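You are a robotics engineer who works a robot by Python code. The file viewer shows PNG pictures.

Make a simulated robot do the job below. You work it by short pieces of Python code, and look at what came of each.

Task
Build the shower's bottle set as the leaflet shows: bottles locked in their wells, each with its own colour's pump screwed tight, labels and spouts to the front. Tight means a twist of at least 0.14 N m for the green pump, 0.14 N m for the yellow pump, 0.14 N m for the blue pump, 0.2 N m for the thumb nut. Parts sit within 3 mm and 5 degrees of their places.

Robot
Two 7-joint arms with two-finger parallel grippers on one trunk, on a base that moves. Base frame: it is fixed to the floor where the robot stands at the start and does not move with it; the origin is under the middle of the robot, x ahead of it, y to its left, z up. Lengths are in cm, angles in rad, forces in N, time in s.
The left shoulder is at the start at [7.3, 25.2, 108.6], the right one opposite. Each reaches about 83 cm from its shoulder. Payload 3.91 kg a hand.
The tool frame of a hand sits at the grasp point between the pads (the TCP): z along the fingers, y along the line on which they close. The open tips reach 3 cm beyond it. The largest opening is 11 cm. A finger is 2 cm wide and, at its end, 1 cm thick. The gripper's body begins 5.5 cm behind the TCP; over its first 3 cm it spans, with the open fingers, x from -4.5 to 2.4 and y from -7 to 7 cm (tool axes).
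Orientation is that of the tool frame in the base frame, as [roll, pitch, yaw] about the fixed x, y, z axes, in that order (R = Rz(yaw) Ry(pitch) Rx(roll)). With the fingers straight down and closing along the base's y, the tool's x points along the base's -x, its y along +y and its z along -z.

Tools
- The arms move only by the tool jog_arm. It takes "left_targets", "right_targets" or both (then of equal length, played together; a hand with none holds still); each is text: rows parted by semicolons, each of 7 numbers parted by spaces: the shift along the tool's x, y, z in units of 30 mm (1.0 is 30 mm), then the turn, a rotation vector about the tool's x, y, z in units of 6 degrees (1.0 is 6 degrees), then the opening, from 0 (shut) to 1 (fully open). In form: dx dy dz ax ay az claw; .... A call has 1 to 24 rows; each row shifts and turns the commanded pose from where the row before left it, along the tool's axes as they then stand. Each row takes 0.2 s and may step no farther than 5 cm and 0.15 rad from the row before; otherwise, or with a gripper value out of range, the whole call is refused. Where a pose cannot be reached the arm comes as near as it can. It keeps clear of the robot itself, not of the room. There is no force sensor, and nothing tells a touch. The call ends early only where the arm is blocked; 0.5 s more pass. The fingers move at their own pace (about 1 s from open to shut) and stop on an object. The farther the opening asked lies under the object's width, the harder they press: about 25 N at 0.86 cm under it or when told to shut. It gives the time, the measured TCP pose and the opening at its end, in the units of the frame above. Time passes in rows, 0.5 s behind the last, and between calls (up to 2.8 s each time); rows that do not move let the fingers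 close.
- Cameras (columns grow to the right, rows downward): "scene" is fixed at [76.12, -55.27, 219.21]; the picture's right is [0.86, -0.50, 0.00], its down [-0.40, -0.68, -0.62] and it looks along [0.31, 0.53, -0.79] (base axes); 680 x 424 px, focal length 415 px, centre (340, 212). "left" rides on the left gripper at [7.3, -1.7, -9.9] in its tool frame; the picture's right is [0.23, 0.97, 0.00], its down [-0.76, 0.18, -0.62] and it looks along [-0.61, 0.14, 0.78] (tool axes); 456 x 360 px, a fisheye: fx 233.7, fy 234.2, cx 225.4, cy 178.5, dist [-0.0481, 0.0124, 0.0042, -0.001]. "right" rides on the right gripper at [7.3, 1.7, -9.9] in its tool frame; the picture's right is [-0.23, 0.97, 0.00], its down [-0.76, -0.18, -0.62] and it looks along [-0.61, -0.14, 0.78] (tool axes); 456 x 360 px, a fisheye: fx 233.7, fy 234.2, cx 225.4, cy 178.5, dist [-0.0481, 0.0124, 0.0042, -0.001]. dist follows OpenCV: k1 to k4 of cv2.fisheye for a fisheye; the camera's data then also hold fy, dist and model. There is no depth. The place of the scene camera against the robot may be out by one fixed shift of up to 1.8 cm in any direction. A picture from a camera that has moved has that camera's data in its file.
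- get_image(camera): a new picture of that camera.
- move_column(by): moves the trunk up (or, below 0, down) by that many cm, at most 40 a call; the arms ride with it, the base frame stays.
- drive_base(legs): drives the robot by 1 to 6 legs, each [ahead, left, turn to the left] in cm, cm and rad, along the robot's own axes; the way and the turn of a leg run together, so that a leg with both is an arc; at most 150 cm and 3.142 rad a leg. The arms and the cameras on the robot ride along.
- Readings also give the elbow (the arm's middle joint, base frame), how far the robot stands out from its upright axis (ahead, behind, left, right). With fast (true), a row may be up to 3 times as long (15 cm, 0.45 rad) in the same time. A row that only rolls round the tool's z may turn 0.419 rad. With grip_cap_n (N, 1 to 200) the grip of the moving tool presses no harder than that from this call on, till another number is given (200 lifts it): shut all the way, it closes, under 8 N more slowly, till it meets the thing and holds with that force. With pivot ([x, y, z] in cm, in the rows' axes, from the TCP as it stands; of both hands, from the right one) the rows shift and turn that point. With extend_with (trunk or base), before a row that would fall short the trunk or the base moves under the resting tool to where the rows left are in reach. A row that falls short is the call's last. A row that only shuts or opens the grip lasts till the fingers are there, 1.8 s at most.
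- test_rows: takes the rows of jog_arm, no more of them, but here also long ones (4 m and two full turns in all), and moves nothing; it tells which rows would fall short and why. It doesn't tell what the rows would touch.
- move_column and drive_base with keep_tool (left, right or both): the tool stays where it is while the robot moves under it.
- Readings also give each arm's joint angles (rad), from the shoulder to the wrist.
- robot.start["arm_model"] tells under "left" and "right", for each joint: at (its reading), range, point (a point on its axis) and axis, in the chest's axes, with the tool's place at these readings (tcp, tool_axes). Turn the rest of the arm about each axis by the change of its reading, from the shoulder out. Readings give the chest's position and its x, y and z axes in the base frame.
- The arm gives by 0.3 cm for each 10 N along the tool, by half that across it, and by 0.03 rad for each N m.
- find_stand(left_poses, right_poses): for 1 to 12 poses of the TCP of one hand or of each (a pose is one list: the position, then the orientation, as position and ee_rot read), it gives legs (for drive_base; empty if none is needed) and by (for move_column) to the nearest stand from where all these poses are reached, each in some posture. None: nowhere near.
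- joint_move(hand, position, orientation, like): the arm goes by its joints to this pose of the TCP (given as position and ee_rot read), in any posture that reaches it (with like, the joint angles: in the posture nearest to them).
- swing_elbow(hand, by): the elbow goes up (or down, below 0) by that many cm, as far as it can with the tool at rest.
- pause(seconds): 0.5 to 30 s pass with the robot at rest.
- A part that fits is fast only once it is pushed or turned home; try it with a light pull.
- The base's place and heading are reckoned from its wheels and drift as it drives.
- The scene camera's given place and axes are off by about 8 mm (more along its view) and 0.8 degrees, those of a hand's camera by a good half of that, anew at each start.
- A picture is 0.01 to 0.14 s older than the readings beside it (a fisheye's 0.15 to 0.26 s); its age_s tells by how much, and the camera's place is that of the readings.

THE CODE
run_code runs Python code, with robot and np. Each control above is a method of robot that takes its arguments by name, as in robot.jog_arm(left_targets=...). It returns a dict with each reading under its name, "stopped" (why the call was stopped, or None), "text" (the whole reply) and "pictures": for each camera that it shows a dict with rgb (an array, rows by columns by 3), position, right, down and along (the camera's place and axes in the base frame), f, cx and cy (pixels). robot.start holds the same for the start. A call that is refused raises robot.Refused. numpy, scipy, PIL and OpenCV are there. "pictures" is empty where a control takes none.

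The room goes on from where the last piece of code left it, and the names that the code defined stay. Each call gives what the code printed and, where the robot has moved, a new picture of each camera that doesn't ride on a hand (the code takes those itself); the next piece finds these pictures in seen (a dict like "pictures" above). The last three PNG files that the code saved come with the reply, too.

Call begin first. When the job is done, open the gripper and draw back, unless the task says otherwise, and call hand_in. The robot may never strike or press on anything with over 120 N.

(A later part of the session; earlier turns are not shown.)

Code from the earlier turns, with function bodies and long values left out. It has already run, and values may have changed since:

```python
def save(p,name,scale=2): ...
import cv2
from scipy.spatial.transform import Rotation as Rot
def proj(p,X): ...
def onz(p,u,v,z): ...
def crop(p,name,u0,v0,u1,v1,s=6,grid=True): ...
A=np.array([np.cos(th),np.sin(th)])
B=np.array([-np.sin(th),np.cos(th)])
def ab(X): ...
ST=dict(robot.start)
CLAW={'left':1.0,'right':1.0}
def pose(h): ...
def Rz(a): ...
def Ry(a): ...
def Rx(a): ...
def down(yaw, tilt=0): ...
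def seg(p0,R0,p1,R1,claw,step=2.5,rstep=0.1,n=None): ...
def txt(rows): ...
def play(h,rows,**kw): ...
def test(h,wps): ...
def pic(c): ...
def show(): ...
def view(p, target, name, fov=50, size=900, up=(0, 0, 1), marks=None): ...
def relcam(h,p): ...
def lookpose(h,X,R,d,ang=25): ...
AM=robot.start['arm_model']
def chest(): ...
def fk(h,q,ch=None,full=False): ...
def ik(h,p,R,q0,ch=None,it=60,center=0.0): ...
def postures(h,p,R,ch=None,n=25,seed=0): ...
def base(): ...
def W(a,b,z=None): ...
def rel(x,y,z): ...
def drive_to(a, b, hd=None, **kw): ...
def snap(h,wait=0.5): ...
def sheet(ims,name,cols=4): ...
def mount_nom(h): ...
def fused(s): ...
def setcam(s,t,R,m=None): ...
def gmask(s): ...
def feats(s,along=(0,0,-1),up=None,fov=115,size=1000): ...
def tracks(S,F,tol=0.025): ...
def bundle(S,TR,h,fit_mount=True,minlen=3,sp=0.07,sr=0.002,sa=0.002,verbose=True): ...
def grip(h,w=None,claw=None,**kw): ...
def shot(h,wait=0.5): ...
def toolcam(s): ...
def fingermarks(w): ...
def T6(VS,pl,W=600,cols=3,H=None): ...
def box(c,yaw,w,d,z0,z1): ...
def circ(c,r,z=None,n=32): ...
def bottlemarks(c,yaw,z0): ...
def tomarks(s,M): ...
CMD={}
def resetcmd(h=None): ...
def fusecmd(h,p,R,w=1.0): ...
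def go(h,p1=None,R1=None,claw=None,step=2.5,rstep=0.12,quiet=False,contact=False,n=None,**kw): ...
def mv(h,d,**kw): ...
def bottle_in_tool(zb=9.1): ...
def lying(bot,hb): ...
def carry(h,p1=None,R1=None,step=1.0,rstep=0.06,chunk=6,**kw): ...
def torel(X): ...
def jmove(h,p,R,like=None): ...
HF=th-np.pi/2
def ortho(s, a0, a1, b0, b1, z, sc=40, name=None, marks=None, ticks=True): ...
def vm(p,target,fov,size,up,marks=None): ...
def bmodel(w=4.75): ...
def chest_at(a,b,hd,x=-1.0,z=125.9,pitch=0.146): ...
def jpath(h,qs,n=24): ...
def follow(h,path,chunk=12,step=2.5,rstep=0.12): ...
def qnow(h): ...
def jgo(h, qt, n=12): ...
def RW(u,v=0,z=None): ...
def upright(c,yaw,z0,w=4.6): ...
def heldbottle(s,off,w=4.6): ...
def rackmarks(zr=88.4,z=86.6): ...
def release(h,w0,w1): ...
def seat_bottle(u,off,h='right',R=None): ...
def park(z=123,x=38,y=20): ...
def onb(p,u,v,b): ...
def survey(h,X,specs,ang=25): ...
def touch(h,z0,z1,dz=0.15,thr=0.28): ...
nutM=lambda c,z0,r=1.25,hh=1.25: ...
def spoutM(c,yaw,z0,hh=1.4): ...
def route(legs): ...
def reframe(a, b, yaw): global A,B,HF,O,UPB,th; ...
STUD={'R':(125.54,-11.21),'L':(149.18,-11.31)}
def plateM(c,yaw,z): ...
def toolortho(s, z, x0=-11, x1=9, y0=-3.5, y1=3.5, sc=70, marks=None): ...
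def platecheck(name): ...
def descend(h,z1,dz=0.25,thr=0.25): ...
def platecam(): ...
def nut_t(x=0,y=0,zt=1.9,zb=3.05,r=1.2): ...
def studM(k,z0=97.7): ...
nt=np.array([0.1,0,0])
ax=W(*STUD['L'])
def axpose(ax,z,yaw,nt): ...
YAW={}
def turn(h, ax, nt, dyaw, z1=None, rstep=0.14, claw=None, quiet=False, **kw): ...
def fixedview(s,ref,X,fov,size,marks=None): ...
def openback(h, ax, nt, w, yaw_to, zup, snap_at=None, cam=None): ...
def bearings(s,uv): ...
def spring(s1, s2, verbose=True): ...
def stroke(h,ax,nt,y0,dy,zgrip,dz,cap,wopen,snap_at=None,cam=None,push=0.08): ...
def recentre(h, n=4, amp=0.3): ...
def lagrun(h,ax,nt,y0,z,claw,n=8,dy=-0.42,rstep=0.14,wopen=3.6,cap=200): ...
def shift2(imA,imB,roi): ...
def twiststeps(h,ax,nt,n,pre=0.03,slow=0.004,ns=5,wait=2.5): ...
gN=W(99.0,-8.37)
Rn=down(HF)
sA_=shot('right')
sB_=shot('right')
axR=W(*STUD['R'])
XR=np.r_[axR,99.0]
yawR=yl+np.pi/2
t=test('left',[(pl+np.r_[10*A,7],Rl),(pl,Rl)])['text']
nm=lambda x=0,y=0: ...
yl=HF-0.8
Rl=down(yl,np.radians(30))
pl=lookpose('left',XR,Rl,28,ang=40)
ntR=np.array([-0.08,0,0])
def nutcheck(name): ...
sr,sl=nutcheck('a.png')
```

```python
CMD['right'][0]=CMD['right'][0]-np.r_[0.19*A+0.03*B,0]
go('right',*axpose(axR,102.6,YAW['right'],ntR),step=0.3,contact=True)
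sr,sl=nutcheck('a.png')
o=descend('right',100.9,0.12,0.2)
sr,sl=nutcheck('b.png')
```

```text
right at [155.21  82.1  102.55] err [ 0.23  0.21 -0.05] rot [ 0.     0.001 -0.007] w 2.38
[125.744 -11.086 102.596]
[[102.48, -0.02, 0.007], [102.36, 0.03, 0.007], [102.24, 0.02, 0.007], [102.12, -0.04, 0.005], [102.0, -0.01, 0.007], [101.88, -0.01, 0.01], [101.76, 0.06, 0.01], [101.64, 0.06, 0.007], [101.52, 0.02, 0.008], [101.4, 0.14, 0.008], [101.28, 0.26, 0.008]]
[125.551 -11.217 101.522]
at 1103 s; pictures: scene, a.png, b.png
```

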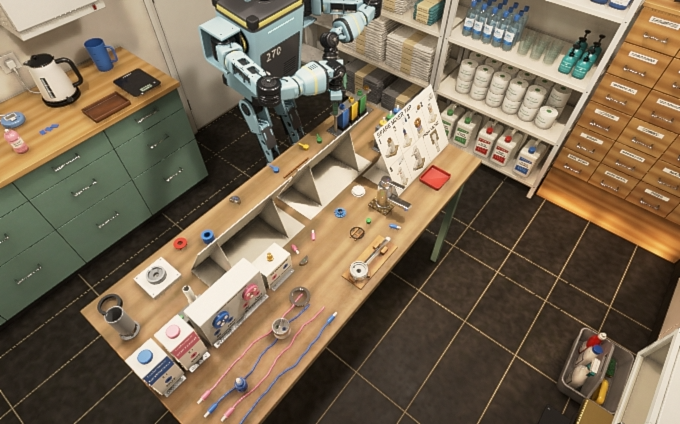

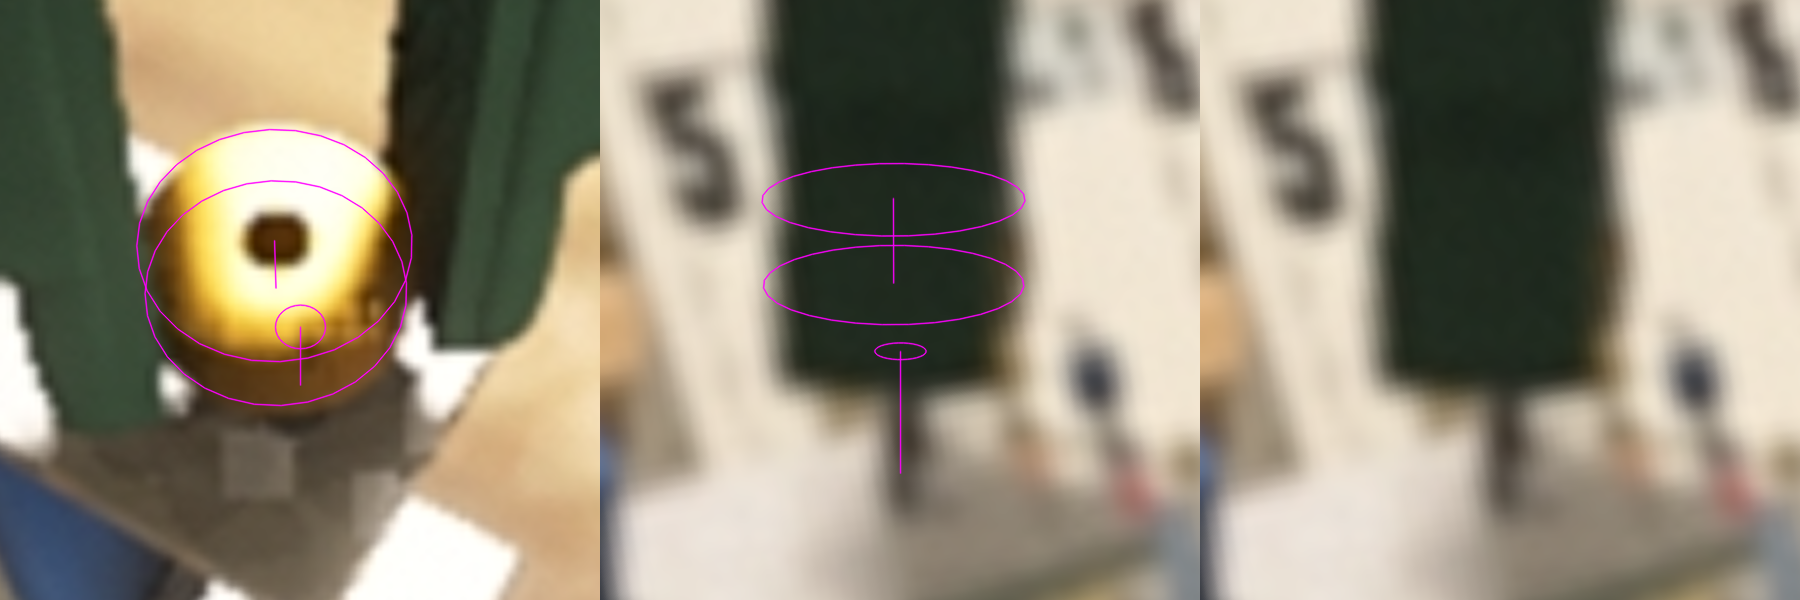

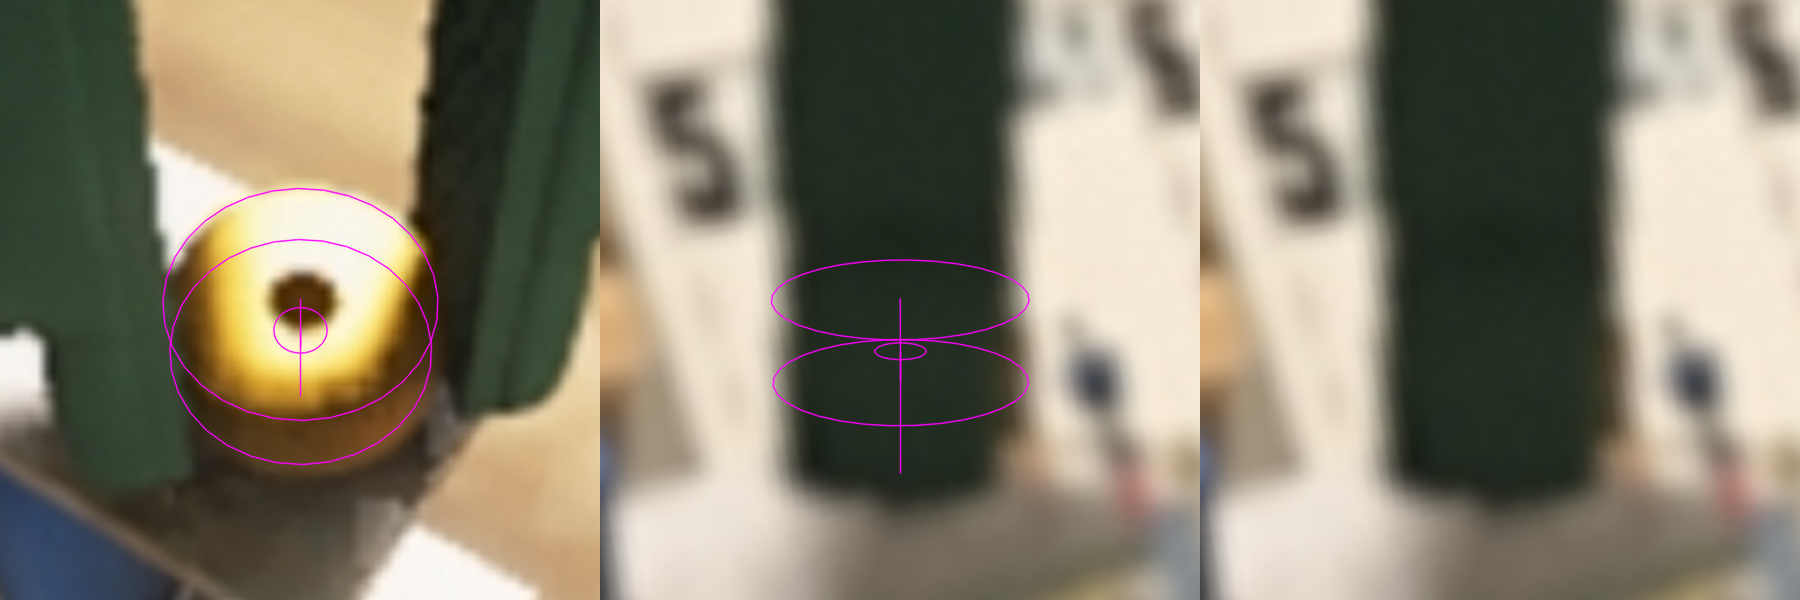

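```python
CMD['right'][0]=CMD['right'][0]+np.r_[0.10*A+0.05*B,0]
go('right',*axpose(axR,101.32,YAW['right'],ntR),contact=True)
turn('right',axR,ntR,HF-1.6-YAW['right'],z1=101.28)
b0=openback('right',axR,ntR,3.7,yl,101.5,yl,'left'); recentre('right'); NI=[b0]
print(test('right',[axpose(axR,101.4,yl+k*1.2,ntR) for k in (1,2,3,4)])['text'],ST['right_joint angles'])
def stroke2(h,ax,nt,y0,dy,zgrip,dz,cap,wopen,snap_at,cam,push=0.03):
    turn(h,ax,nt,y0-YAW[h],z1=zgrip,quiet=True)
    play(h,[[0,0,0,0,0,0,0]],grip_cap_n=cap); n=int(np.ceil(abs(dy)/3.0))
    for k in range(n):
        if not turn(h,ax,nt,dy/n,z1=zgrip-push-dz*(k+1)/n): break
    play(h,[[0,0,0,0,0,0,wopen/11]])
    turn(h,ax,nt,snap_at-YAW[h],z1=zgrip,quiet=True); im=shot(cam); recentre(h,3); return im
for k in range(3): NI.append(stroke2('right',axR,ntR,HF+3.95,-5.55,101.35-0.08*k,0.08,12,3.7,yl,'left'))
sheet([fixedview(s,b0,XR-[0,0,0.5],10,450) for s in NI],'a.png',4)
```

```text
right at [155.01  81.88 101.54] err [ 0.03 -0.01  0.22] rot [ 0.001  0.004 -0.005] w 2.38
right yaw -1.60 z cmd 101.28 meas 101.50 err [-0.09  0.  ] rot [0.004 0.001 0.001] w 2.38 j7 2.946
offset [ 0.   -0.08 -0.03] sd [0.05 0.06 0.08] rot [ 0.002  0.002 -0.006]
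every row is in reach [1.593, 0.297, -1.536, 1.648, 1.438, -1.578, 2.154]
right yaw 1.18 z cmd 101.28 meas 101.47 err [0.03 0.07] rot [-0.     0.008  0.002] w 2.37 j7 0.183
right yaw -1.60 z cmd 101.24 meas 101.46 err [0.05 0.08] rot [0.003 0.004 0.002] w 2.37 j7 2.95
offset [ 0.03 -0.02  0.29] sd [0.04 0.02 0.02] rot [0.001 0.003 0.001]
right yaw 1.18 z cmd 101.20 meas 101.42 err [-0.02  0.08] rot [ 0.     0.006 -0.008] w 2.39 j7 0.192
right yaw -1.60 z cmd 101.16 meas 101.36 err [0.07 0.12] rot [ 0.004 -0.003 -0.004] w 2.39 j7 2.955
offset [0.09 0.04 0.28] sd [0.02 0.01 0.04] rot [ 0.003 -0.002 -0.002]
right yaw 1.18 z cmd 101.12 meas 101.24 err [0.07 0.1 ] rot [-0.001 -0.005 -0.001] w 2.37 j7 0.192
right yaw -1.60 z cmd 101.08 meas 101.18 err [-0.05  0.06] rot [-0.002  0.002 -0.008] w 2.37 j7 2.964
offset [-0.02  0.    0.15] sd [0.03 0.02 0.06] rot [-0.004 -0.    -0.007]
at 1180 s; pictures: scene, a.png
```

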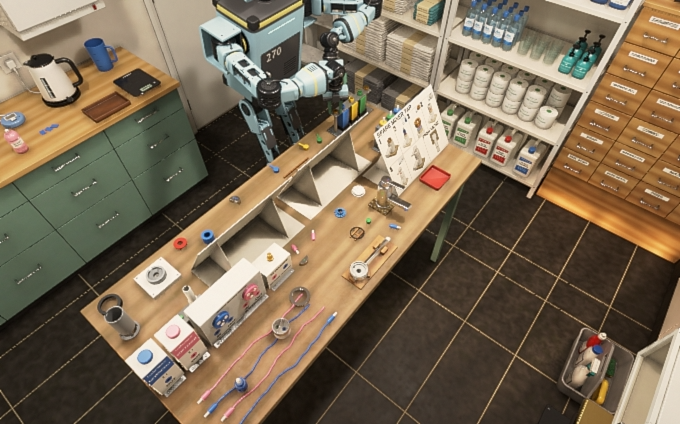

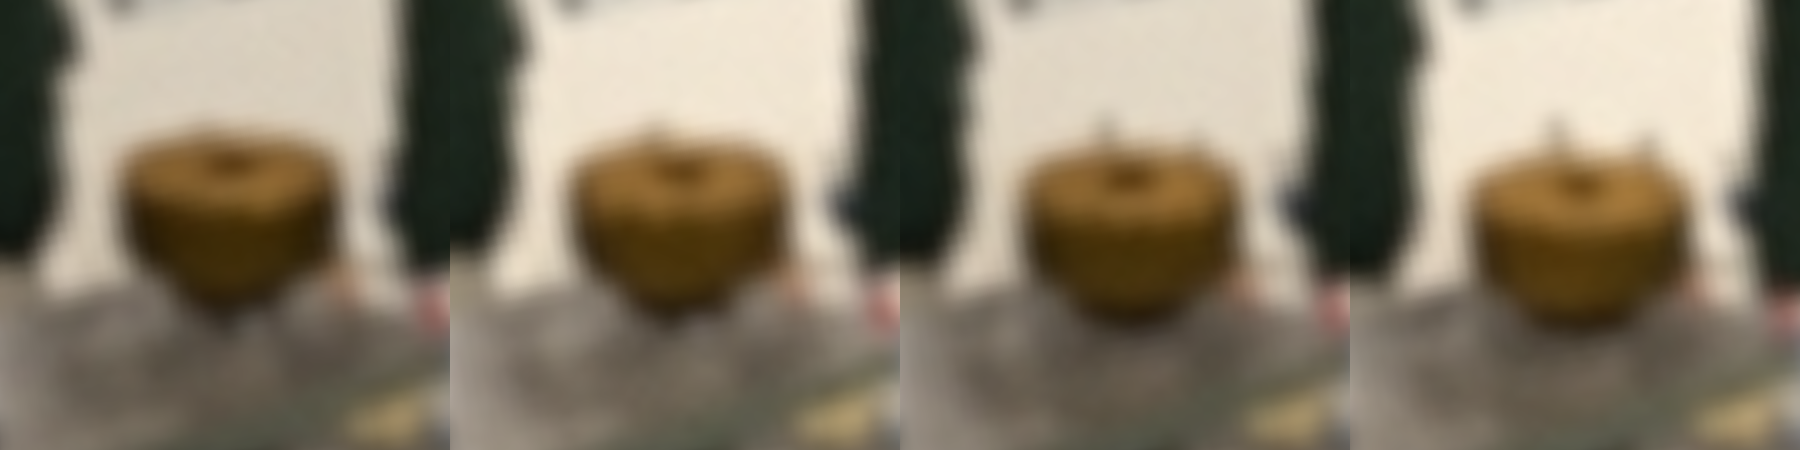

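```python
def unwrap(s,c,r,z0,z1,span=1.3,n=260,m=40):
    # c: the part's axis in the tool frame; columns: angle about tool z, 0 facing the camera
    t=toolcam(s); a0_=np.arctan2(t['position'][1]-c[1],t['position'][0]-c[0])
    aa,zz=np.meshgrid(a0_+np.linspace(-span,span,n),np.linspace(z0,z1,m))
    X=np.stack([c[0]+r*np.cos(aa),c[1]+r*np.sin(aa),zz],-1); mp=proj(t,X).astype(np.float32)
    return cv2.remap(s['rgb'],mp[...,0],mp[...,1],cv2.INTER_CUBIC)
turn('right',axR,ntR,HF+3.95-YAW['right'],z1=101.2,quiet=True)
play('right',[[0,0,0,0,0,0,0]],grip_cap_n=12)
KS=[shot('right')]
for k in range(11):
    turn('right',axR,ntR,-0.5,z1=CMD['right'][0][2]-0.008,quiet=True); KS.append(shot('right'))
print([s['w'] for s in KS])
sheet([cv2.resize(unwrap(s,ntR,1.25,1.5,3.2),None,fx=2.2,fy=2.5,interpolation=cv2.INTER_CUBIC) for s in KS],'a.png',3)
```

```text
[2.36, 2.36, 2.36, 2.36, 2.36, 2.36, 2.36, 2.36, 2.36, 2.36, 2.36, 2.36]
at 1208 s; pictures: scene, a.png
```

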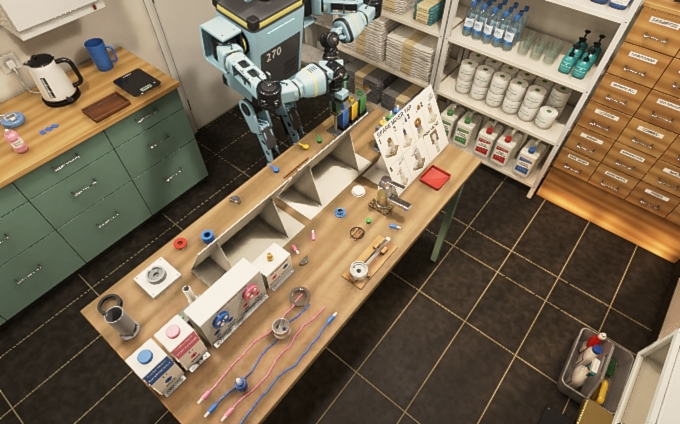

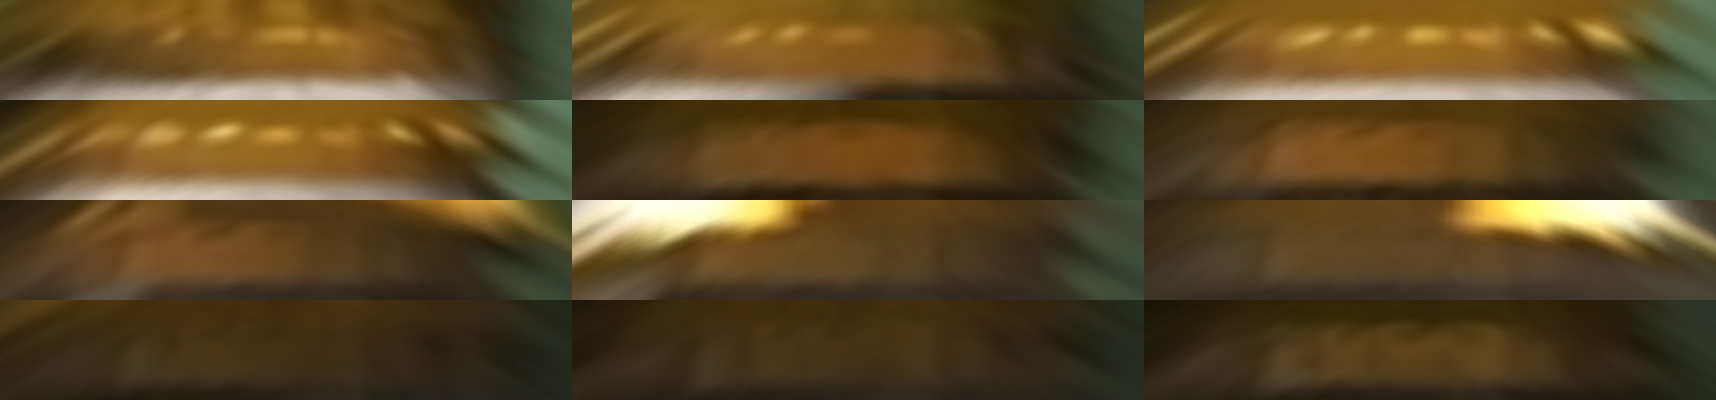

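```python
def steps(h,ax,nt,y0,n,dy,z,cap,dz=0.007,wopen=3.7):
    play(h,[[0,0,0,0,0,0,wopen/11]]); turn(h,ax,nt,y0-YAW[h],z1=z,quiet=True); recentre(h,3)
    play(h,[[0,0,0,0,0,0,0]],grip_cap_n=cap); ws=[ST[h+'_grip_width']]; es=[]; zs=[]
    for k in range(n):
        turn(h,ax,nt,dy,z1=CMD[h][0][2]-dz,quiet=True); ws.append(ST[h+'_grip_width']); es.append(round(1000*Rot.from_matrix(pose(h)[1]@CMD[h][1].T).as_rotvec()[2])); zs.append(ST[h+'_position'][2])
    print('w',ws,'\n lag',es,'\n z',zs)
steps('right',axR,ntR,HF+3.95,11,-0.5,101.15,12)
play('right',[[0,0,0,0,0,0,3.7/11]]); turn('right',axR,ntR,yl-YAW['right'],quiet=True); NI.append(shot('left'))
sheet([fixedview(s,b0,XR-[0,0,0.5],10,450) for s in NI[-3:]],'a.png',4)
```

```text
offset [-0.01 -0.04  0.04] sd [0.04 0.06 0.02] rot [ 0.004 -0.003  0.003]
w [2.4, 2.4, 2.43, 2.42, 2.42, 2.42, 2.41, 2.42, 2.43, 2.42, 2.42, 2.42] 
 lag [0, 3, 3, 3, 1, 1, 0, 5, 5, -1, 8] 
 z [101.17, 101.17, 101.21, 101.12, 101.15, 101.15, 101.15, 101.18, 101.16, 101.17, 101.24]
at 1237 s; pictures: scene, a.png
```

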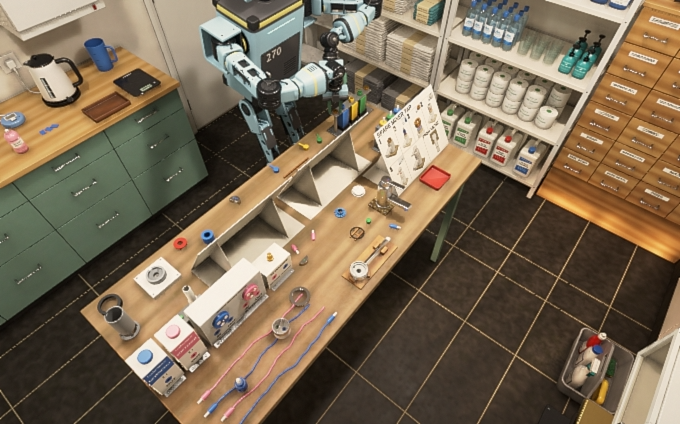

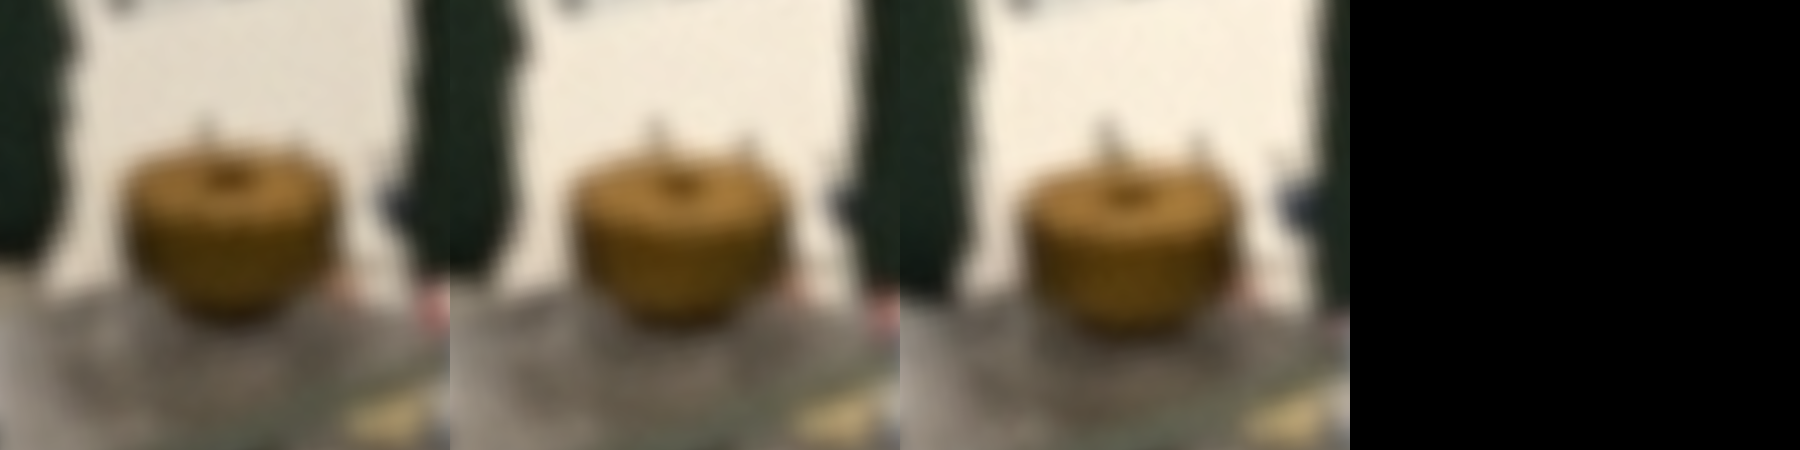

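```python
def hole_t(s,zt):
    # centre of the nut's top in the tool frame, from its round outline's dark hole
    im=toolortho(s,zt,-1.0,1.0,-1.0,1.0,50).astype(float).sum(2); im=cv2.GaussianBlur(im,(0,0),3)
    ring=cv2.GaussianBlur(im,(0,0),25); d=np.abs(im-ring); d[:20]=0;d[-20:]=0;d[:,:20]=0;d[:,-20:]=0
    w=np.clip(d-0.6*d.max(),0,None); yy,xx=np.mgrid[:100,:100]; return np.array([(w*xx).sum()/w.sum()/50-1,(w*yy).sum()/w.sum()/50-1])
def knurl(s,c,N=24,r=1.25,z0=1.8,z1=2.5,span=0.9):
    u=unwrap(s,c,r,z0,z1,span,200,16).astype(float).sum(2).mean(0); u=np.log(u+30); u=u-cv2.GaussianBlur(u[None],(0,0),18)[0]
    t=toolcam(s); a=np.arctan2(t['position'][1]-c[1],t['position'][0]-c[0])+np.linspace(-span,span,200)
    F=(u*np.hanning(200)*np.exp(1j*N*a)).sum()/100; return np.angle(F)/N,abs(F)
def nutangle(s,h,c,**kw):
    ph,amp=knurl(s,c,**kw); yaw=np.arctan2(-s['Rt'][1,0],-s['Rt'][0,0]); N=kw.get('N',24)
    return (ph-yaw)%(2*np.pi/N),amp   # grows as the part turns clockwise seen from above
turn('right',axR,ntR,HF+3.2-YAW['right'],z1=101.15,quiet=True); recentre('right',3)
play('right',[[0,0,0,0,0,0,0]],grip_cap_n=200); KS=[shot('right')]
for k in range(18):
    turn('right',axR,ntR,-0.06,quiet=True); KS.append(shot('right'))
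for s in KS: print(np.round(knurl(s,ntR),3),np.round(nutangle(s,'right',ntR),3),s['w'])
sheet([cv2.resize(unwrap(s,ntR,1.25,1.7,2.7,m=20),None,fx=2.2,fy=2,interpolation=cv2.INTER_CUBIC) for s in KS],'a.png',1)
```

```text
offset [-0.05  0.14  0.  ] sd [0.04 0.01 0.05] rot [-0.004  0.    -0.   ]
[0.078 0.029] [0.029 0.029] 2.36
[0.081 0.032] [0.087 0.032] 2.36
[0.077 0.032] [0.142 0.032] 2.36
[0.072 0.031] [0.195 0.031] 2.36
[0.047 0.026] [0.233 0.026] 2.37
[0.06  0.033] [0.043 0.033] 2.37
[0.05  0.026] [0.091 0.026] 2.37
[0.039 0.026] [0.142 0.026] 2.37
[0.031 0.031] [0.193 0.031] 2.37
[0.035 0.032] [0.26  0.032] 2.37
[0.024 0.033] [0.047 0.033] 2.37
[0.001 0.028] [0.082 0.028] 2.38
[-0.025  0.037] [0.116 0.037] 2.36
[-0.083  0.036] [0.121 0.036] 2.37
[0.1   0.038] [0.104 0.038] 2.37
[0.037 0.031] [0.103 0.031] 2.36
[-0.033  0.023] [0.091 0.023] 2.39
[-0.076  0.027] [0.11  0.027] 2.38
[-0.131  0.015] [0.11  0.015] 2.38
at 1265 s; pictures: scene, a.png
```

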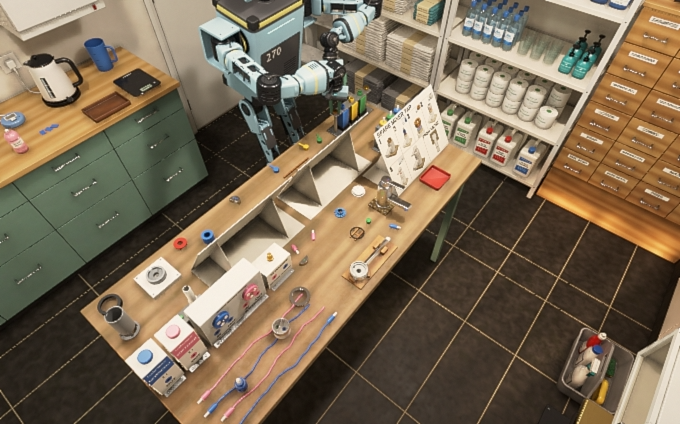

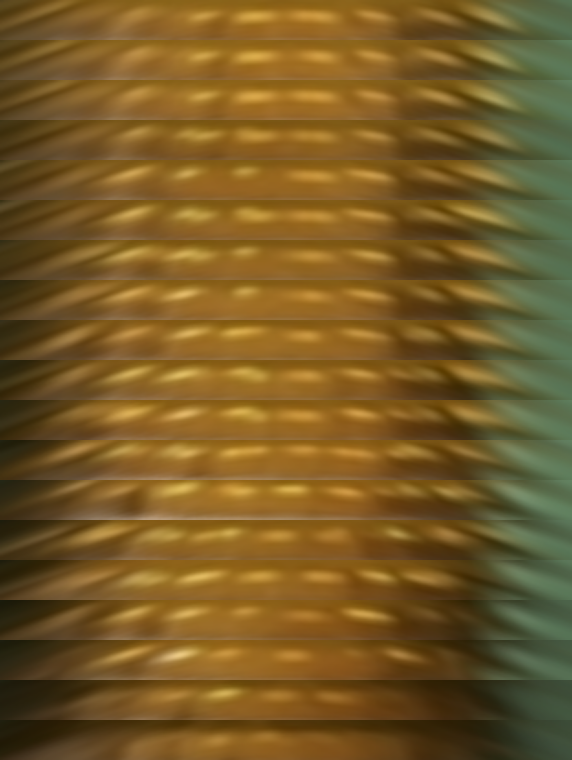

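```python
def phase(h,ax,nt,yaws=(2.9,2.7,2.5),wopen=3.7,**kw):
    play(h,[[0,0,0,0,0,0,wopen/11]]); z=0; N=kw.get('N',24); v=[]
    for y in yaws:
        turn(h,ax,nt,HF+y-YAW[h],quiet=True); s=shot(h); c=(s['Rt'].T@(np.r_[ax,s['t'][2]-2.2]-s['t']))
        a_,amp=nutangle(s,h,c,**kw); z+=amp*np.exp(1j*N*a_); v.append(round(a_,3))
    ph=(np.angle(z)/N)%(2*np.pi/N); print('phase %.3f'%ph,v); return ph
def roll(h,dy,n,claws=None,**kw):
    # pure rolls about the tool's z
    cl=claws or [CLAW[h]]*n
    r=play(h,[[0,0,0,0,0,np.degrees(-dy)/6,c] for c in cl],**kw); YAW[h]+=dy*len(cl); CMD[h][1]=CMD[h][1]@Rz(-dy*len(cl)); return r
nt0=np.zeros(3)
play('right',[[0,0,0,0,0,0,3.7/11]]); go('right',*axpose(axR,101.15,YAW['right'],nt0),contact=True,quiet=True)
phase('right',axR,nt0)
for rep in range(2):
    play('right',[[0,0,0,0,0,0,0]]); roll('right',-0.14,8); phase('right',axR,nt0)
for rep in range(2):
    play('right',[[0,0,0,0,0,0,0]]); roll('right',-0.41,3); phase('right',axR,nt0)
recentre('right',3)
```

```text
phase 0.139 [np.float64(0.135), np.float64(0.132), np.float64(0.152)]
phase 0.021 [np.float64(0.008), np.float64(0.054), np.float64(0.011)]
phase 0.002 [np.float64(0.002), np.float64(0.252), np.float64(0.017)]
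phase 0.238 [np.float64(0.184), np.float64(0.003), np.float64(0.252)]
phase 0.013 [np.float64(0.025), np.float64(0.008), np.float64(0.01)]
offset [ 0.1  -0.06  0.  ] sd [0.03 0.03 0.03] rot [ 0.001  0.006 -0.002]
at 1308 s; pictures: scene
```

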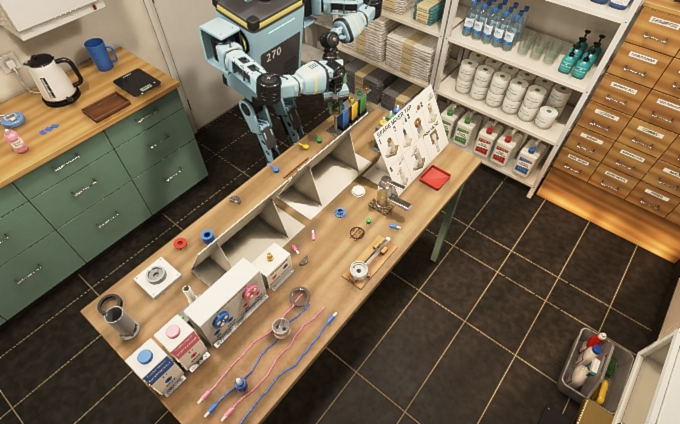

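```python
for rep in range(2):
    for k in range(3):
        turn('right',axR,nt0,HF+3.3-YAW['right'],quiet=True); play('right',[[0,0,0,0,0,0,5.5/11]])
        roll('right',-0.2,5,[5.5/11,0,0,0,0]); play('right',[[0,0,0,0,0,0,3.7/11]])
    phase('right',axR,nt0)
recentre('right',3)
fr=lagrun('right',axR,nt0,HF+3.9,101.15,1,n=16,dy=-0.33,rstep=0.11,wopen=3.7); gr=lagrun('right',axR,nt0,HF+3.9,101.15,0,n=16,dy=-0.33,rstep=0.11,wopen=3.7); fr2=lagrun('right',axR,nt0,HF+3.9,101.15,1,n=16,dy=-0.33,rstep=0.11,wopen=3.7)
print(np.c_[fr,gr,fr2].round(0).T); phase('right',axR,nt0)
```

```text
phase 0.072 [np.float64(0.081), np.float64(0.07), np.float64(0.063)]
phase 0.115 [np.float64(0.118), np.float64(0.134), np.float64(0.093)]
offset [ 0.01 -0.02 -0.03] sd [0.05 0.05 0.01] rot [-0.002 -0.003  0.   ]
claw 1 lag at end, by joints, after 1 s (mrad): [0.2 0.3 3.2] +- [0.7 0.7 0.7] w 3.64
claw 0 lag at end, by joints, after 1 s (mrad): [7.8 7.7 5.8] +- [0.7 0.6 0.6] w 2.35
claw 1 lag at end, by joints, after 1 s (mrad): [2.8 3.3 5.7] +- [0.7 0.7 0.7] w 3.73
[[ 0. -5.  2. -2.  1. -3.  2. -4.  2.  4. -2.  2.  0.  4.  2. -2.]
 [ 3. -3.  2. -3.  1. -3.  1. -4.  2.  4. -4.  3. -1.  3.  4. -2.]
 [ 5. -3.  4.  1.  5.  1.  2.  0.  3.  8. -0.  7.  3.  6.  7.  2.]
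 [ 7.  8.  7.  5.  4.  6.  8. 10.  6.  8. 14.  7.  8.  3. 10. 12.]
 [ 8.  8.  7.  7.  4.  8.  7. 10.  6.  9. 12.  8.  8.  2.  9. 11.]
 [ 4.  5.  3.  4.  4.  4.  6.  9.  7.  9. 10.  7.  7.  1.  6.  9.]
 [ 2. -3.  6.  0.  2.  0. -1.  3.  3.  2.  1.  2.  4.  7.  8.  6.]
 [ 3. -2.  7. -0.  3.  3. -1.  6.  3.  3.  3.  3.  5.  8.  8.  4.]
 [ 5.  1.  6.  2.  5.  5.  1.  8.  7.  5.  5.  7.  6. 10. 11.  8.]]
phase 0.032 [np.float64(0.012), np.float64(0.04), np.float64(0.038)]
at 1471 s; pictures: scene
```

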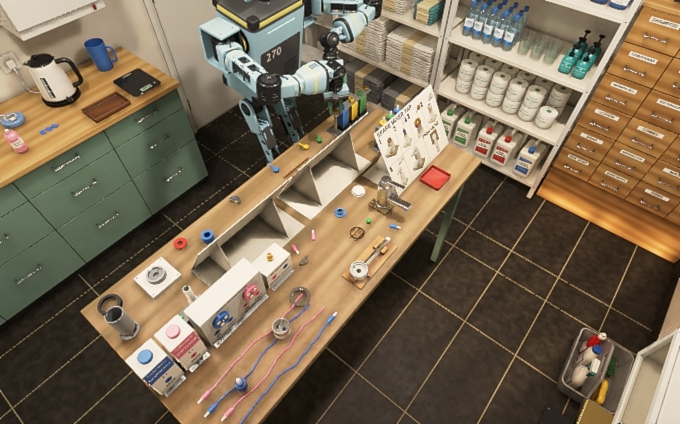

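```python
def hits(h,ax,nt,y0,n,wo=5.5,wopen=3.7):
    for k in range(n):
        turn(h,ax,nt,y0-0.09*k-YAW[h],quiet=True); play(h,[[0,0,0,0,0,0,wo/11]])
        roll(h,-0.2,5,[wo/11,0,0,0,0]); play(h,[[0,0,0,0,0,0,wopen/11]])
recentre('right',3)
for rep in range(2):
    hits('right',axR,nt0,HF+3.3,4); phase('right',axR,nt0); recentre('right',3)
    turn('right',axR,nt0,HF+3.9-YAW['right'],quiet=True); play('right',[[0,0,0,0,0,0,0]])
    for k in range(6): turn('right',axR,nt0,-0.6,rstep=0.12,quiet=True)
    phase('right',axR,nt0); recentre('right',3)
```

```text
offset [ 0.09  0.08 -0.02] sd [0.02 0.01 0.04] rot [ 0.003 -0.003  0.003]
phase 0.050 [np.float64(0.036), np.float64(0.062), np.float64(0.047)]
offset [-0.13 -0.05  0.04] sd [0.04 0.01 0.04] rot [-0.002  0.003 -0.   ]
phase 0.165 [np.float64(0.166), np.float64(0.164), np.float64(0.165)]
offset [0.08 0.01 0.08] sd [0.04 0.05 0.08] rot [ 0.001  0.003 -0.002]
phase 0.201 [np.float64(0.2), np.float64(0.211), np.float64(0.192)]
offset [-0.03 -0.01 -0.07] sd [0.06 0.05 0.04] rot [ 0.001 -0.004  0.002]
phase 0.008 [np.float64(0.009), np.float64(0.003), np.float64(0.012)]
offset [ 0.04 -0.07 -0.  ] sd [0.02 0.08 0.05] rot [-0.001  0.003 -0.003]
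at 1564 s; pictures: scene
```

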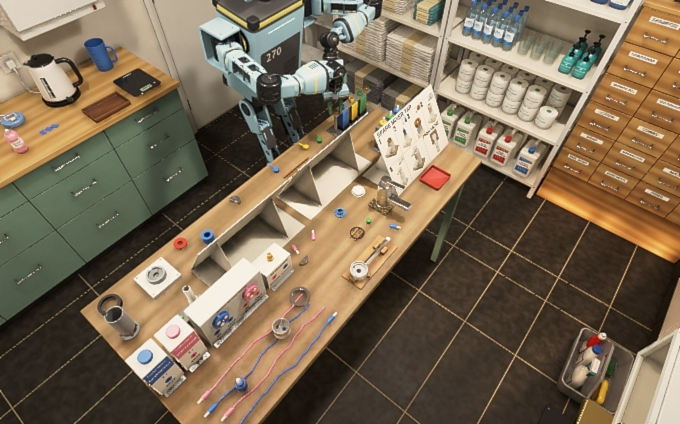

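```python
import types
names=[k for k,v in globals().items() if isinstance(v,types.FunctionType)]
print(names)
print(ST.keys())
print(CMD)
print(YAW, ax, nt, axR, HF)
print(base())
```

```text
['save', 'ray', 'proj', 'onz', 'tri', 'crop', 'ab', 'upd', 'pose', 'eul', 'Rz', 'Ry', 'Rx', 'down', 'seg', 'txt', 'play', 'test', 'go', 'pic', 'show', 'view', 'relcam', 'lookpose', 'snap', 'least_squares', 'chest', 'fk', 'ik', 'postures', 'base', 'W', 'rel', 'drive_to', 'sheet', 'mount_nom', 'fused', 'setcam', 'gmask', 'feats', 'tracks', 'bundle', 'grip', 'shot', 'toolcam', 'fingermarks', 'T6', 'box', 'circ', 'bottlemarks', 'tomarks', 'resetcmd', 'fusecmd', 'mv', 'bottle_in_tool', 'lying', 'carry', 'torel', 'jmove', 'ortho', 'vm', 'bmodel', 'chest_at', 'jpath', 'follow', 'qnow', 'jgo', 'rackmarks', 'RW', 'upright', 'heldbottle', 'release', 'seat_bottle', 'park', 'onb', 'survey', 'touch', 'nutM', 'spoutM', 'route', 'reframe', 'plateM', 'toolortho', 'platecheck', 'descend', 'platecam', 'nut_t', 'studM', 'axpose', 'turn', 'fixedview', 'openback', 'bearings', 'spring', 'stroke', 'recentre', 'lagrun', 'shift2', 'twiststeps', 'nm', 'nutcheck', 'stroke2', 'unwrap', 'steps', 'hole_t', 'knurl', 'nutangle', 'phase', 'roll', 'hits']
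save (p, name, scale=2)
ray (p, u, v)
proj (p, X)
onz (p, u, v, z)
tri (obs)
crop (p, name, u0, v0, u1, v1, s=6, grid=True)
ab (X)
upd (r)
pose (h)
eul (R)
Rz (a)
Ry (a)
Rx (a)
down (yaw, tilt=0)
seg (p0, R0, p1, R1, claw, step=2.5, rstep=0.1, n=None)
txt (rows)
play (h, rows, **kw)
test (h, wps)
go (h, p1=None, R1=None, claw=None, step=2.5, rstep=0.12, quiet=False, contact=False, n=None, **kw)
pic (c)
show ()
view (p, target, name, fov=50, size=900, up=(0, 0, 1), marks=None)
relcam (h, p)
lookpose (h, X, R, d, ang=25)
snap (h, wait=0.5)
least_squares (fun, x0, jac='2-point', bounds=(-inf, inf), method='trf', ftol=1e-08, xtol=1e-08, gtol=1e-08, x_scale=None, loss='linear', f_scale=1.0, diff_step=None, tr_solver=None, tr_options=None, jac_sparsity=None, max_nfev=None, verbose=0, args=(), kwargs=None, callback=None, workers=None)
chest ()
fk (h, q, ch=None, full=False)
ik (h, p, R, q0, ch=None, it=60, center=0.0)
postures (h, p, R, ch=None, n=25, seed=0)
base ()
W (a, b, z=None)
rel (x, y, z)
drive_to (a, b, hd=None, **kw)
sheet (ims, name, cols=4)
mount_nom (h)
fused (s)
setcam (s, t, R, m=None)
gmask (s)
feats (s, along=(0, 0, -1), up=None, fov=115, size=1000)
tracks (S, F, tol=0.025)
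bundle (S, TR, h, fit_mount=True, minlen=3, sp=0.07, sr=0.002, sa=0.002, verbose=True)
grip (h, w=None, claw=None, **kw)
shot (h, wait=0.5)
toolcam (s)
fingermarks (w)
T6 (VS, pl, W=600, cols=3, H=None)
box (c, yaw, w, d, z0, z1)
circ (c, r, z=None, n=32)
bottlemarks (c, yaw, z0)
tomarks (s, M)
resetcmd (h=None)
fusecmd (h, p, R, w=1.0)
mv (h, d, **kw)
bottle_in_tool (zb=9.1)
lying (bot, hb)
carry (h, p1=None, R1=None, step=1.0, rstep=0.06, chunk=6, **kw)
torel (X)
jmove (h, p, R, like=None)
ortho (s, a0, a1, b0, b1, z, sc=40, name=None, marks=None, ticks=True)
vm (p, target, fov, size, up, marks=None)
bmodel (w=4.75)
chest_at (a, b, hd, x=-1.0, z=125.9, pitch=0.146)
jpath (h, qs, n=24)
follow (h, path, chunk=12, step=2.5, rstep=0.12)
qnow (h)
jgo (h, qt, n=12)
rackmarks (zr=88.4, z=86.6)
RW (u, v=0, z=None)
upright (c, yaw, z0, w=4.6)
heldbottle (s, off, w=4.6)
release (h, w0, w1)
seat_bottle (u, off, h='right', R=None)
park (z=123, x=38, y=20)
onb (p, u, v, b)
survey (h, X, specs, ang=25)
touch (h, z0, z1, dz=0.15, thr=0.28)
nutM (c, z0, r=1.25, hh=1.25)
spoutM (c, yaw, z0, hh=1.4)
route (legs)
reframe (a, b, yaw)
plateM (c, yaw, z)
toolortho (s, z, x0=-11, x1=9, y0=-3.5, y1=3.5, sc=70, marks=None)
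platecheck (name)
descend (h, z1, dz=0.25, thr=0.25)
platecam ()
nut_t (x=0, y=0, zt=1.9, zb=3.05, r=1.2)
studM (k, z0=97.7)
axpose (ax, z, yaw, nt)
turn (h, ax, nt, dyaw, z1=None, rstep=0.14, claw=None, quiet=False, **kw)
fixedview (s, ref, X, fov, size, marks=None)
openback (h, ax, nt, w, yaw_to, zup, snap_at=None, cam=None)
bearings (s, uv)
spring (s1, s2, verbose=True)
stroke (h, ax, nt, y0, dy, zgrip, dz, cap, wopen, snap_at=None, cam=None, push=0.08)
recentre (h, n=4, amp=0.3)
lagrun (h, ax, nt, y0, z, claw, n=8, dy=-0.42, rstep=0.14, wopen=3.6, cap=200)
shift2 (imA, imB, roi)
twiststeps (h, ax, nt, n, pre=0.03, slow=0.004, ns=5, wait=2.5)
nm (x=0, y=0)
nutcheck (name)
stroke2 (h, ax, nt, y0, dy, zgrip, dz, cap, wopen, snap_at, cam, push=0.03)
unwrap (s, c, r, z0, z1, span=1.3, n=260, m=40)
steps (h, ax, nt, y0, n, dy, z, cap, dz=0.007, wopen=3.7)
hole_t (s, zt)
knurl (s, c, N=24, r=1.25, z0=1.8, z1=2.5, span=0.9)
nutangle (s, h, c, **kw)
phase (h, ax, nt, yaws=(2.9, 2.7, 2.5), wopen=3.7, **kw)
roll (h, dy, n, claws=None, **kw)
dict_keys(['stopped', 'text', 'time', 'left_position', 'left_ee_rot', 'left_grip_width', 'left_joint angles', 'left_elbow', 'right_position', 'right_ee_rot', 'right_grip_width', 'right_joint angles', 'right_elbow', 'trunk travel left (down, up)', 'robot x, y, heading', 'stands out', 'chest position', 'chest axes', 'pictures', 'arm_model', 'right hand out of reach, approached as far as the arm can', "right joints allow a turn about the tool's z of", 'the right hand was carried 1.1 cm aside', "left joints allow a turn about the tool's z of", 'left hand out of reach, approached as far as the arm can'])
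{'left': [array([162.605,  94.739, 103.63 ]), array([[ 0.45 ,  0.855, -0.26 ],
       [ 0.739, -0.519, -0.428],
       [-0.501,  0.   , -0.865]]), 0.19751640194667588], 'right': [array([155.044,  81.85 , 101.15 ]), array([[-0.379, -0.925,  0.   ],
       [-0.925,  0.379,  0.   ],
       [ 0.   ,  0.   , -1.   ]]), 0.32999999999999996]}
{'left': np.float64(-0.8676732901903599), 'right': np.float64(1.1823267098096402)} [177.956  87.673] [0.1 0.  0. ] [155.044  81.85 ] -1.3176732901903598
[146.81  124.33   -1.314]
at 1564 s; pictures: none, as the robot has not moved
```

```python
h='right'
go(h,CMD[h][0]+[0,0,8],step=1.5)
turn(h,axR,np.zeros(3),HF+0.5-YAW[h],z1=113)
print(ST['stands out'])
PUMP={'blue':(142.9,-33.75),'green':(137.35,-33.75),'yellow':(131.8,-33.75)}
def reach(h,a,b,pts,z=125.9,yaws=(0,),n=8):
    ch=chest_at(a,b,-np.pi/2,z=z); out=[]
    for (pa,pb,pz) in pts:
        ms=[]
        for y in yaws:
            P=postures(h,W(pa,pb,pz),down(HF+y),ch,n=n); ms.append(round(P[0][1],2) if P else None)
        out.append(ms)
    return out
pts=[(142.9,-33.75,101),(142.9,-33.75,114),(131.8,-33.75,101),(131.8,-33.75,114),(149.2,-11.3,101),(144.1,-11.3,101),(130.4,-11.3,101),(130.4,-11.3,114),(144.1,-11.3,114)]
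for a,b in [(150,30),(150,27),(156,27),(156,30),(145,27)]:
    print(a,b,reach('right',a,b,pts))
print(AM['right']['range'])
```

```text
right at [155.02  81.78 109.26] err [-0.02 -0.07  0.11] rot [ 0.001 -0.003 -0.002] w 3.78
right yaw 0.50 z cmd 113.00 meas 112.93 err [0.02 0.07] rot [-0.001 -0.002 -0.007] w 3.78 j7 0.859
[47.8, 28.0, 51.9, 38.1]
150 30 [[None], [None], [np.float64(0.24)], [np.float64(0.22)], [np.float64(0.63)], [np.float64(0.62)], [np.float64(0.54)], [np.float64(0.39)], [np.float64(0.54)]]
150 27 [[np.float64(0.41)], [np.float64(0.35)], [np.float64(0.44)], [np.float64(0.37)], [np.float64(0.63)], [np.float64(0.62)], [np.float64(0.45)], [np.float64(0.38)], [np.float64(0.55)]]
156 27 [[np.float64(0.48)], [np.float64(0.37)], [np.float64(0.36)], [np.float64(0.35)], [np.float64(0.61)], [np.float64(0.53)], [np.float64(0.44)], [np.float64(0.29)], [np.float64(0.5)]]
156 30 [[np.float64(0.21)], [np.float64(0.15)], [np.float64(0.18)], [np.float64(0.17)], [np.float64(0.61)], [np.float64(0.59)], [np.float64(0.49)], [np.float64(0.31)], [np.float64(0.49)]]
145 27 [[np.float64(0.12)], [None], [np.float64(0.48)], [np.float64(0.37)], [np.float64(0.51)], [np.float64(0.63)], [np.float64(0.49)], [np.float64(0.46)], [np.float64(0.56)]]
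[[-1.15192, 2.96706], [-0.40143, 2.56563], [-2.56563, 2.56563], [0.03491, 2.51327], [-2.86234, 2.86234], [-2.00713, 2.00713], [-3.00197, 3.00197]]
at 1569 s; pictures: scene
```

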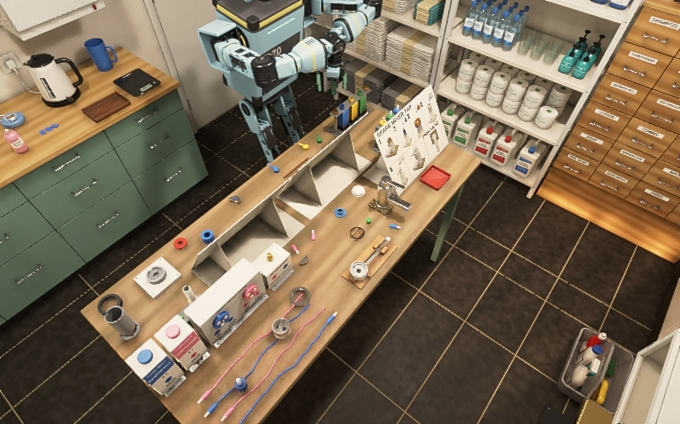

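```python
sc=seen['scene']
crop(sc,'c.png',180,0,560,220,3)
for uv in [(537,193),(480,166),(547,160)]:
    print(uv,ab(onz(sc,*uv,0)).round(1))
for uv in [(481,157),(243,421),(81,310)]:
    print(uv,ab(onz(sc,*uv,86.2)).round(1))
print(ab(base()[:2]), ab(ST['left_elbow']), ab(ST['right_elbow']))
```

```text
(537, 193) [245.7 -86.3   0. ]
(480, 166) [239.8 -43.6  -0. ]
(547, 160) [280.6 -75.2   0. ]
(481, 157) [156.6 -72.3  86.2]
(243, 421) [ 13.7 -85.   86.2]
(81, 310) [ -4.9 -17.5  86.2]
[128.207  31.979] [173.478   4.3   124.82 ] [ 96.2    -1.431 130.68 ]
at 1569 s; pictures: c.png
```

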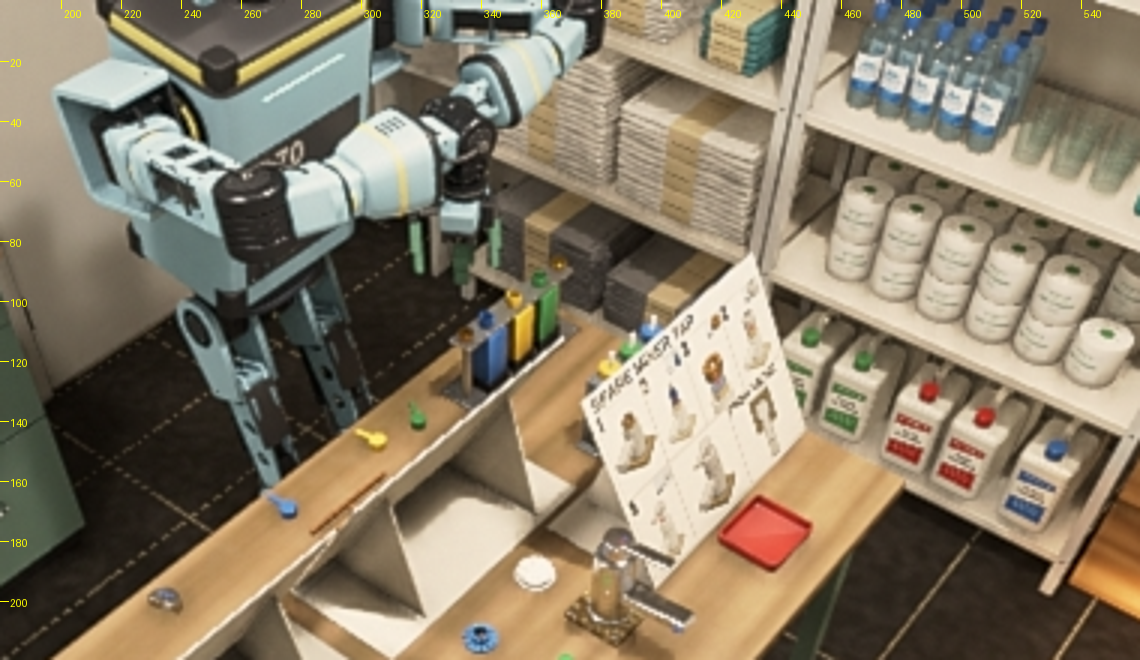

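```python
print(robot.start['text'])
print(robot.start['stands out'])
print(ST['chest position'], torel(np.array(ST['chest position'])))
```

```text
time: 0.0
left_position: [34.76, 50.63, 114.89]
left_ee_rot: [3.141, 0.0, 3.14]
left_grip_width: 10.99
left_joint angles: [0.819, 1.984, 0.15, 1.773, 2.079, -1.897, 0.258]
left_elbow: [6.43, 55.48, 122.43]
right_position: [34.32, -13.05, 108.27]
right_ee_rot: [3.142, -0.001, 3.141]
right_grip_width: 11.02
right_joint angles: [2.203, 0.545, -1.004, 2.183, -1.115, 2.011, -1.374]
right_elbow: [36.76, -40.46, 113.03]
trunk travel left (down, up): [-35.0, 16.4]
robot x, y, heading: [-0.08, -0.32, 0.002]
stands out: [43.7, 30.6, 62.7, 47.7]
chest position: [5.53, 0.02, 109.61]
chest axes: [[0.8595, 0.0, -0.5112], [0.0, 1.0, 0.0], [0.5112, 0.0, 0.8595]]
[43.7, 30.6, 62.7, 47.7]
[146.5, 125.2, 125.59] [ -0.92   -0.079 125.59 ]
at 1569 s; pictures: none, as the robot has not moved
```

```python
print(ab(onz(sc,437,260,0)).round(1))
h='left'
go(h,CMD[h][0]+[0,0,12])
wps=[(rel(30,25,122),down(HF-0.3,0.0))]
print(test(h,wps)['text'])
go(h,*wps[0]); s=shot(h)
print(ab(s['position']))
save(s,'l.png',2)
im=ortho(s,120,185,-25,40,15,12,'o.png')
```

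```text
[152.2 -70.4   0. ]
left at [162.61  94.85 115.75] err [0.01 0.11 0.12] rot [-0.003  0.002  0.005] w 11.0
every row is in reach
left at [178.46 101.61 122.11] err [-0.15 -0.05  0.11] rot [-0.006 -0.001 -0.001] w 11.0
[153.74    9.895 131.632]
at 1574 s; pictures: scene, l.png, o.png
```

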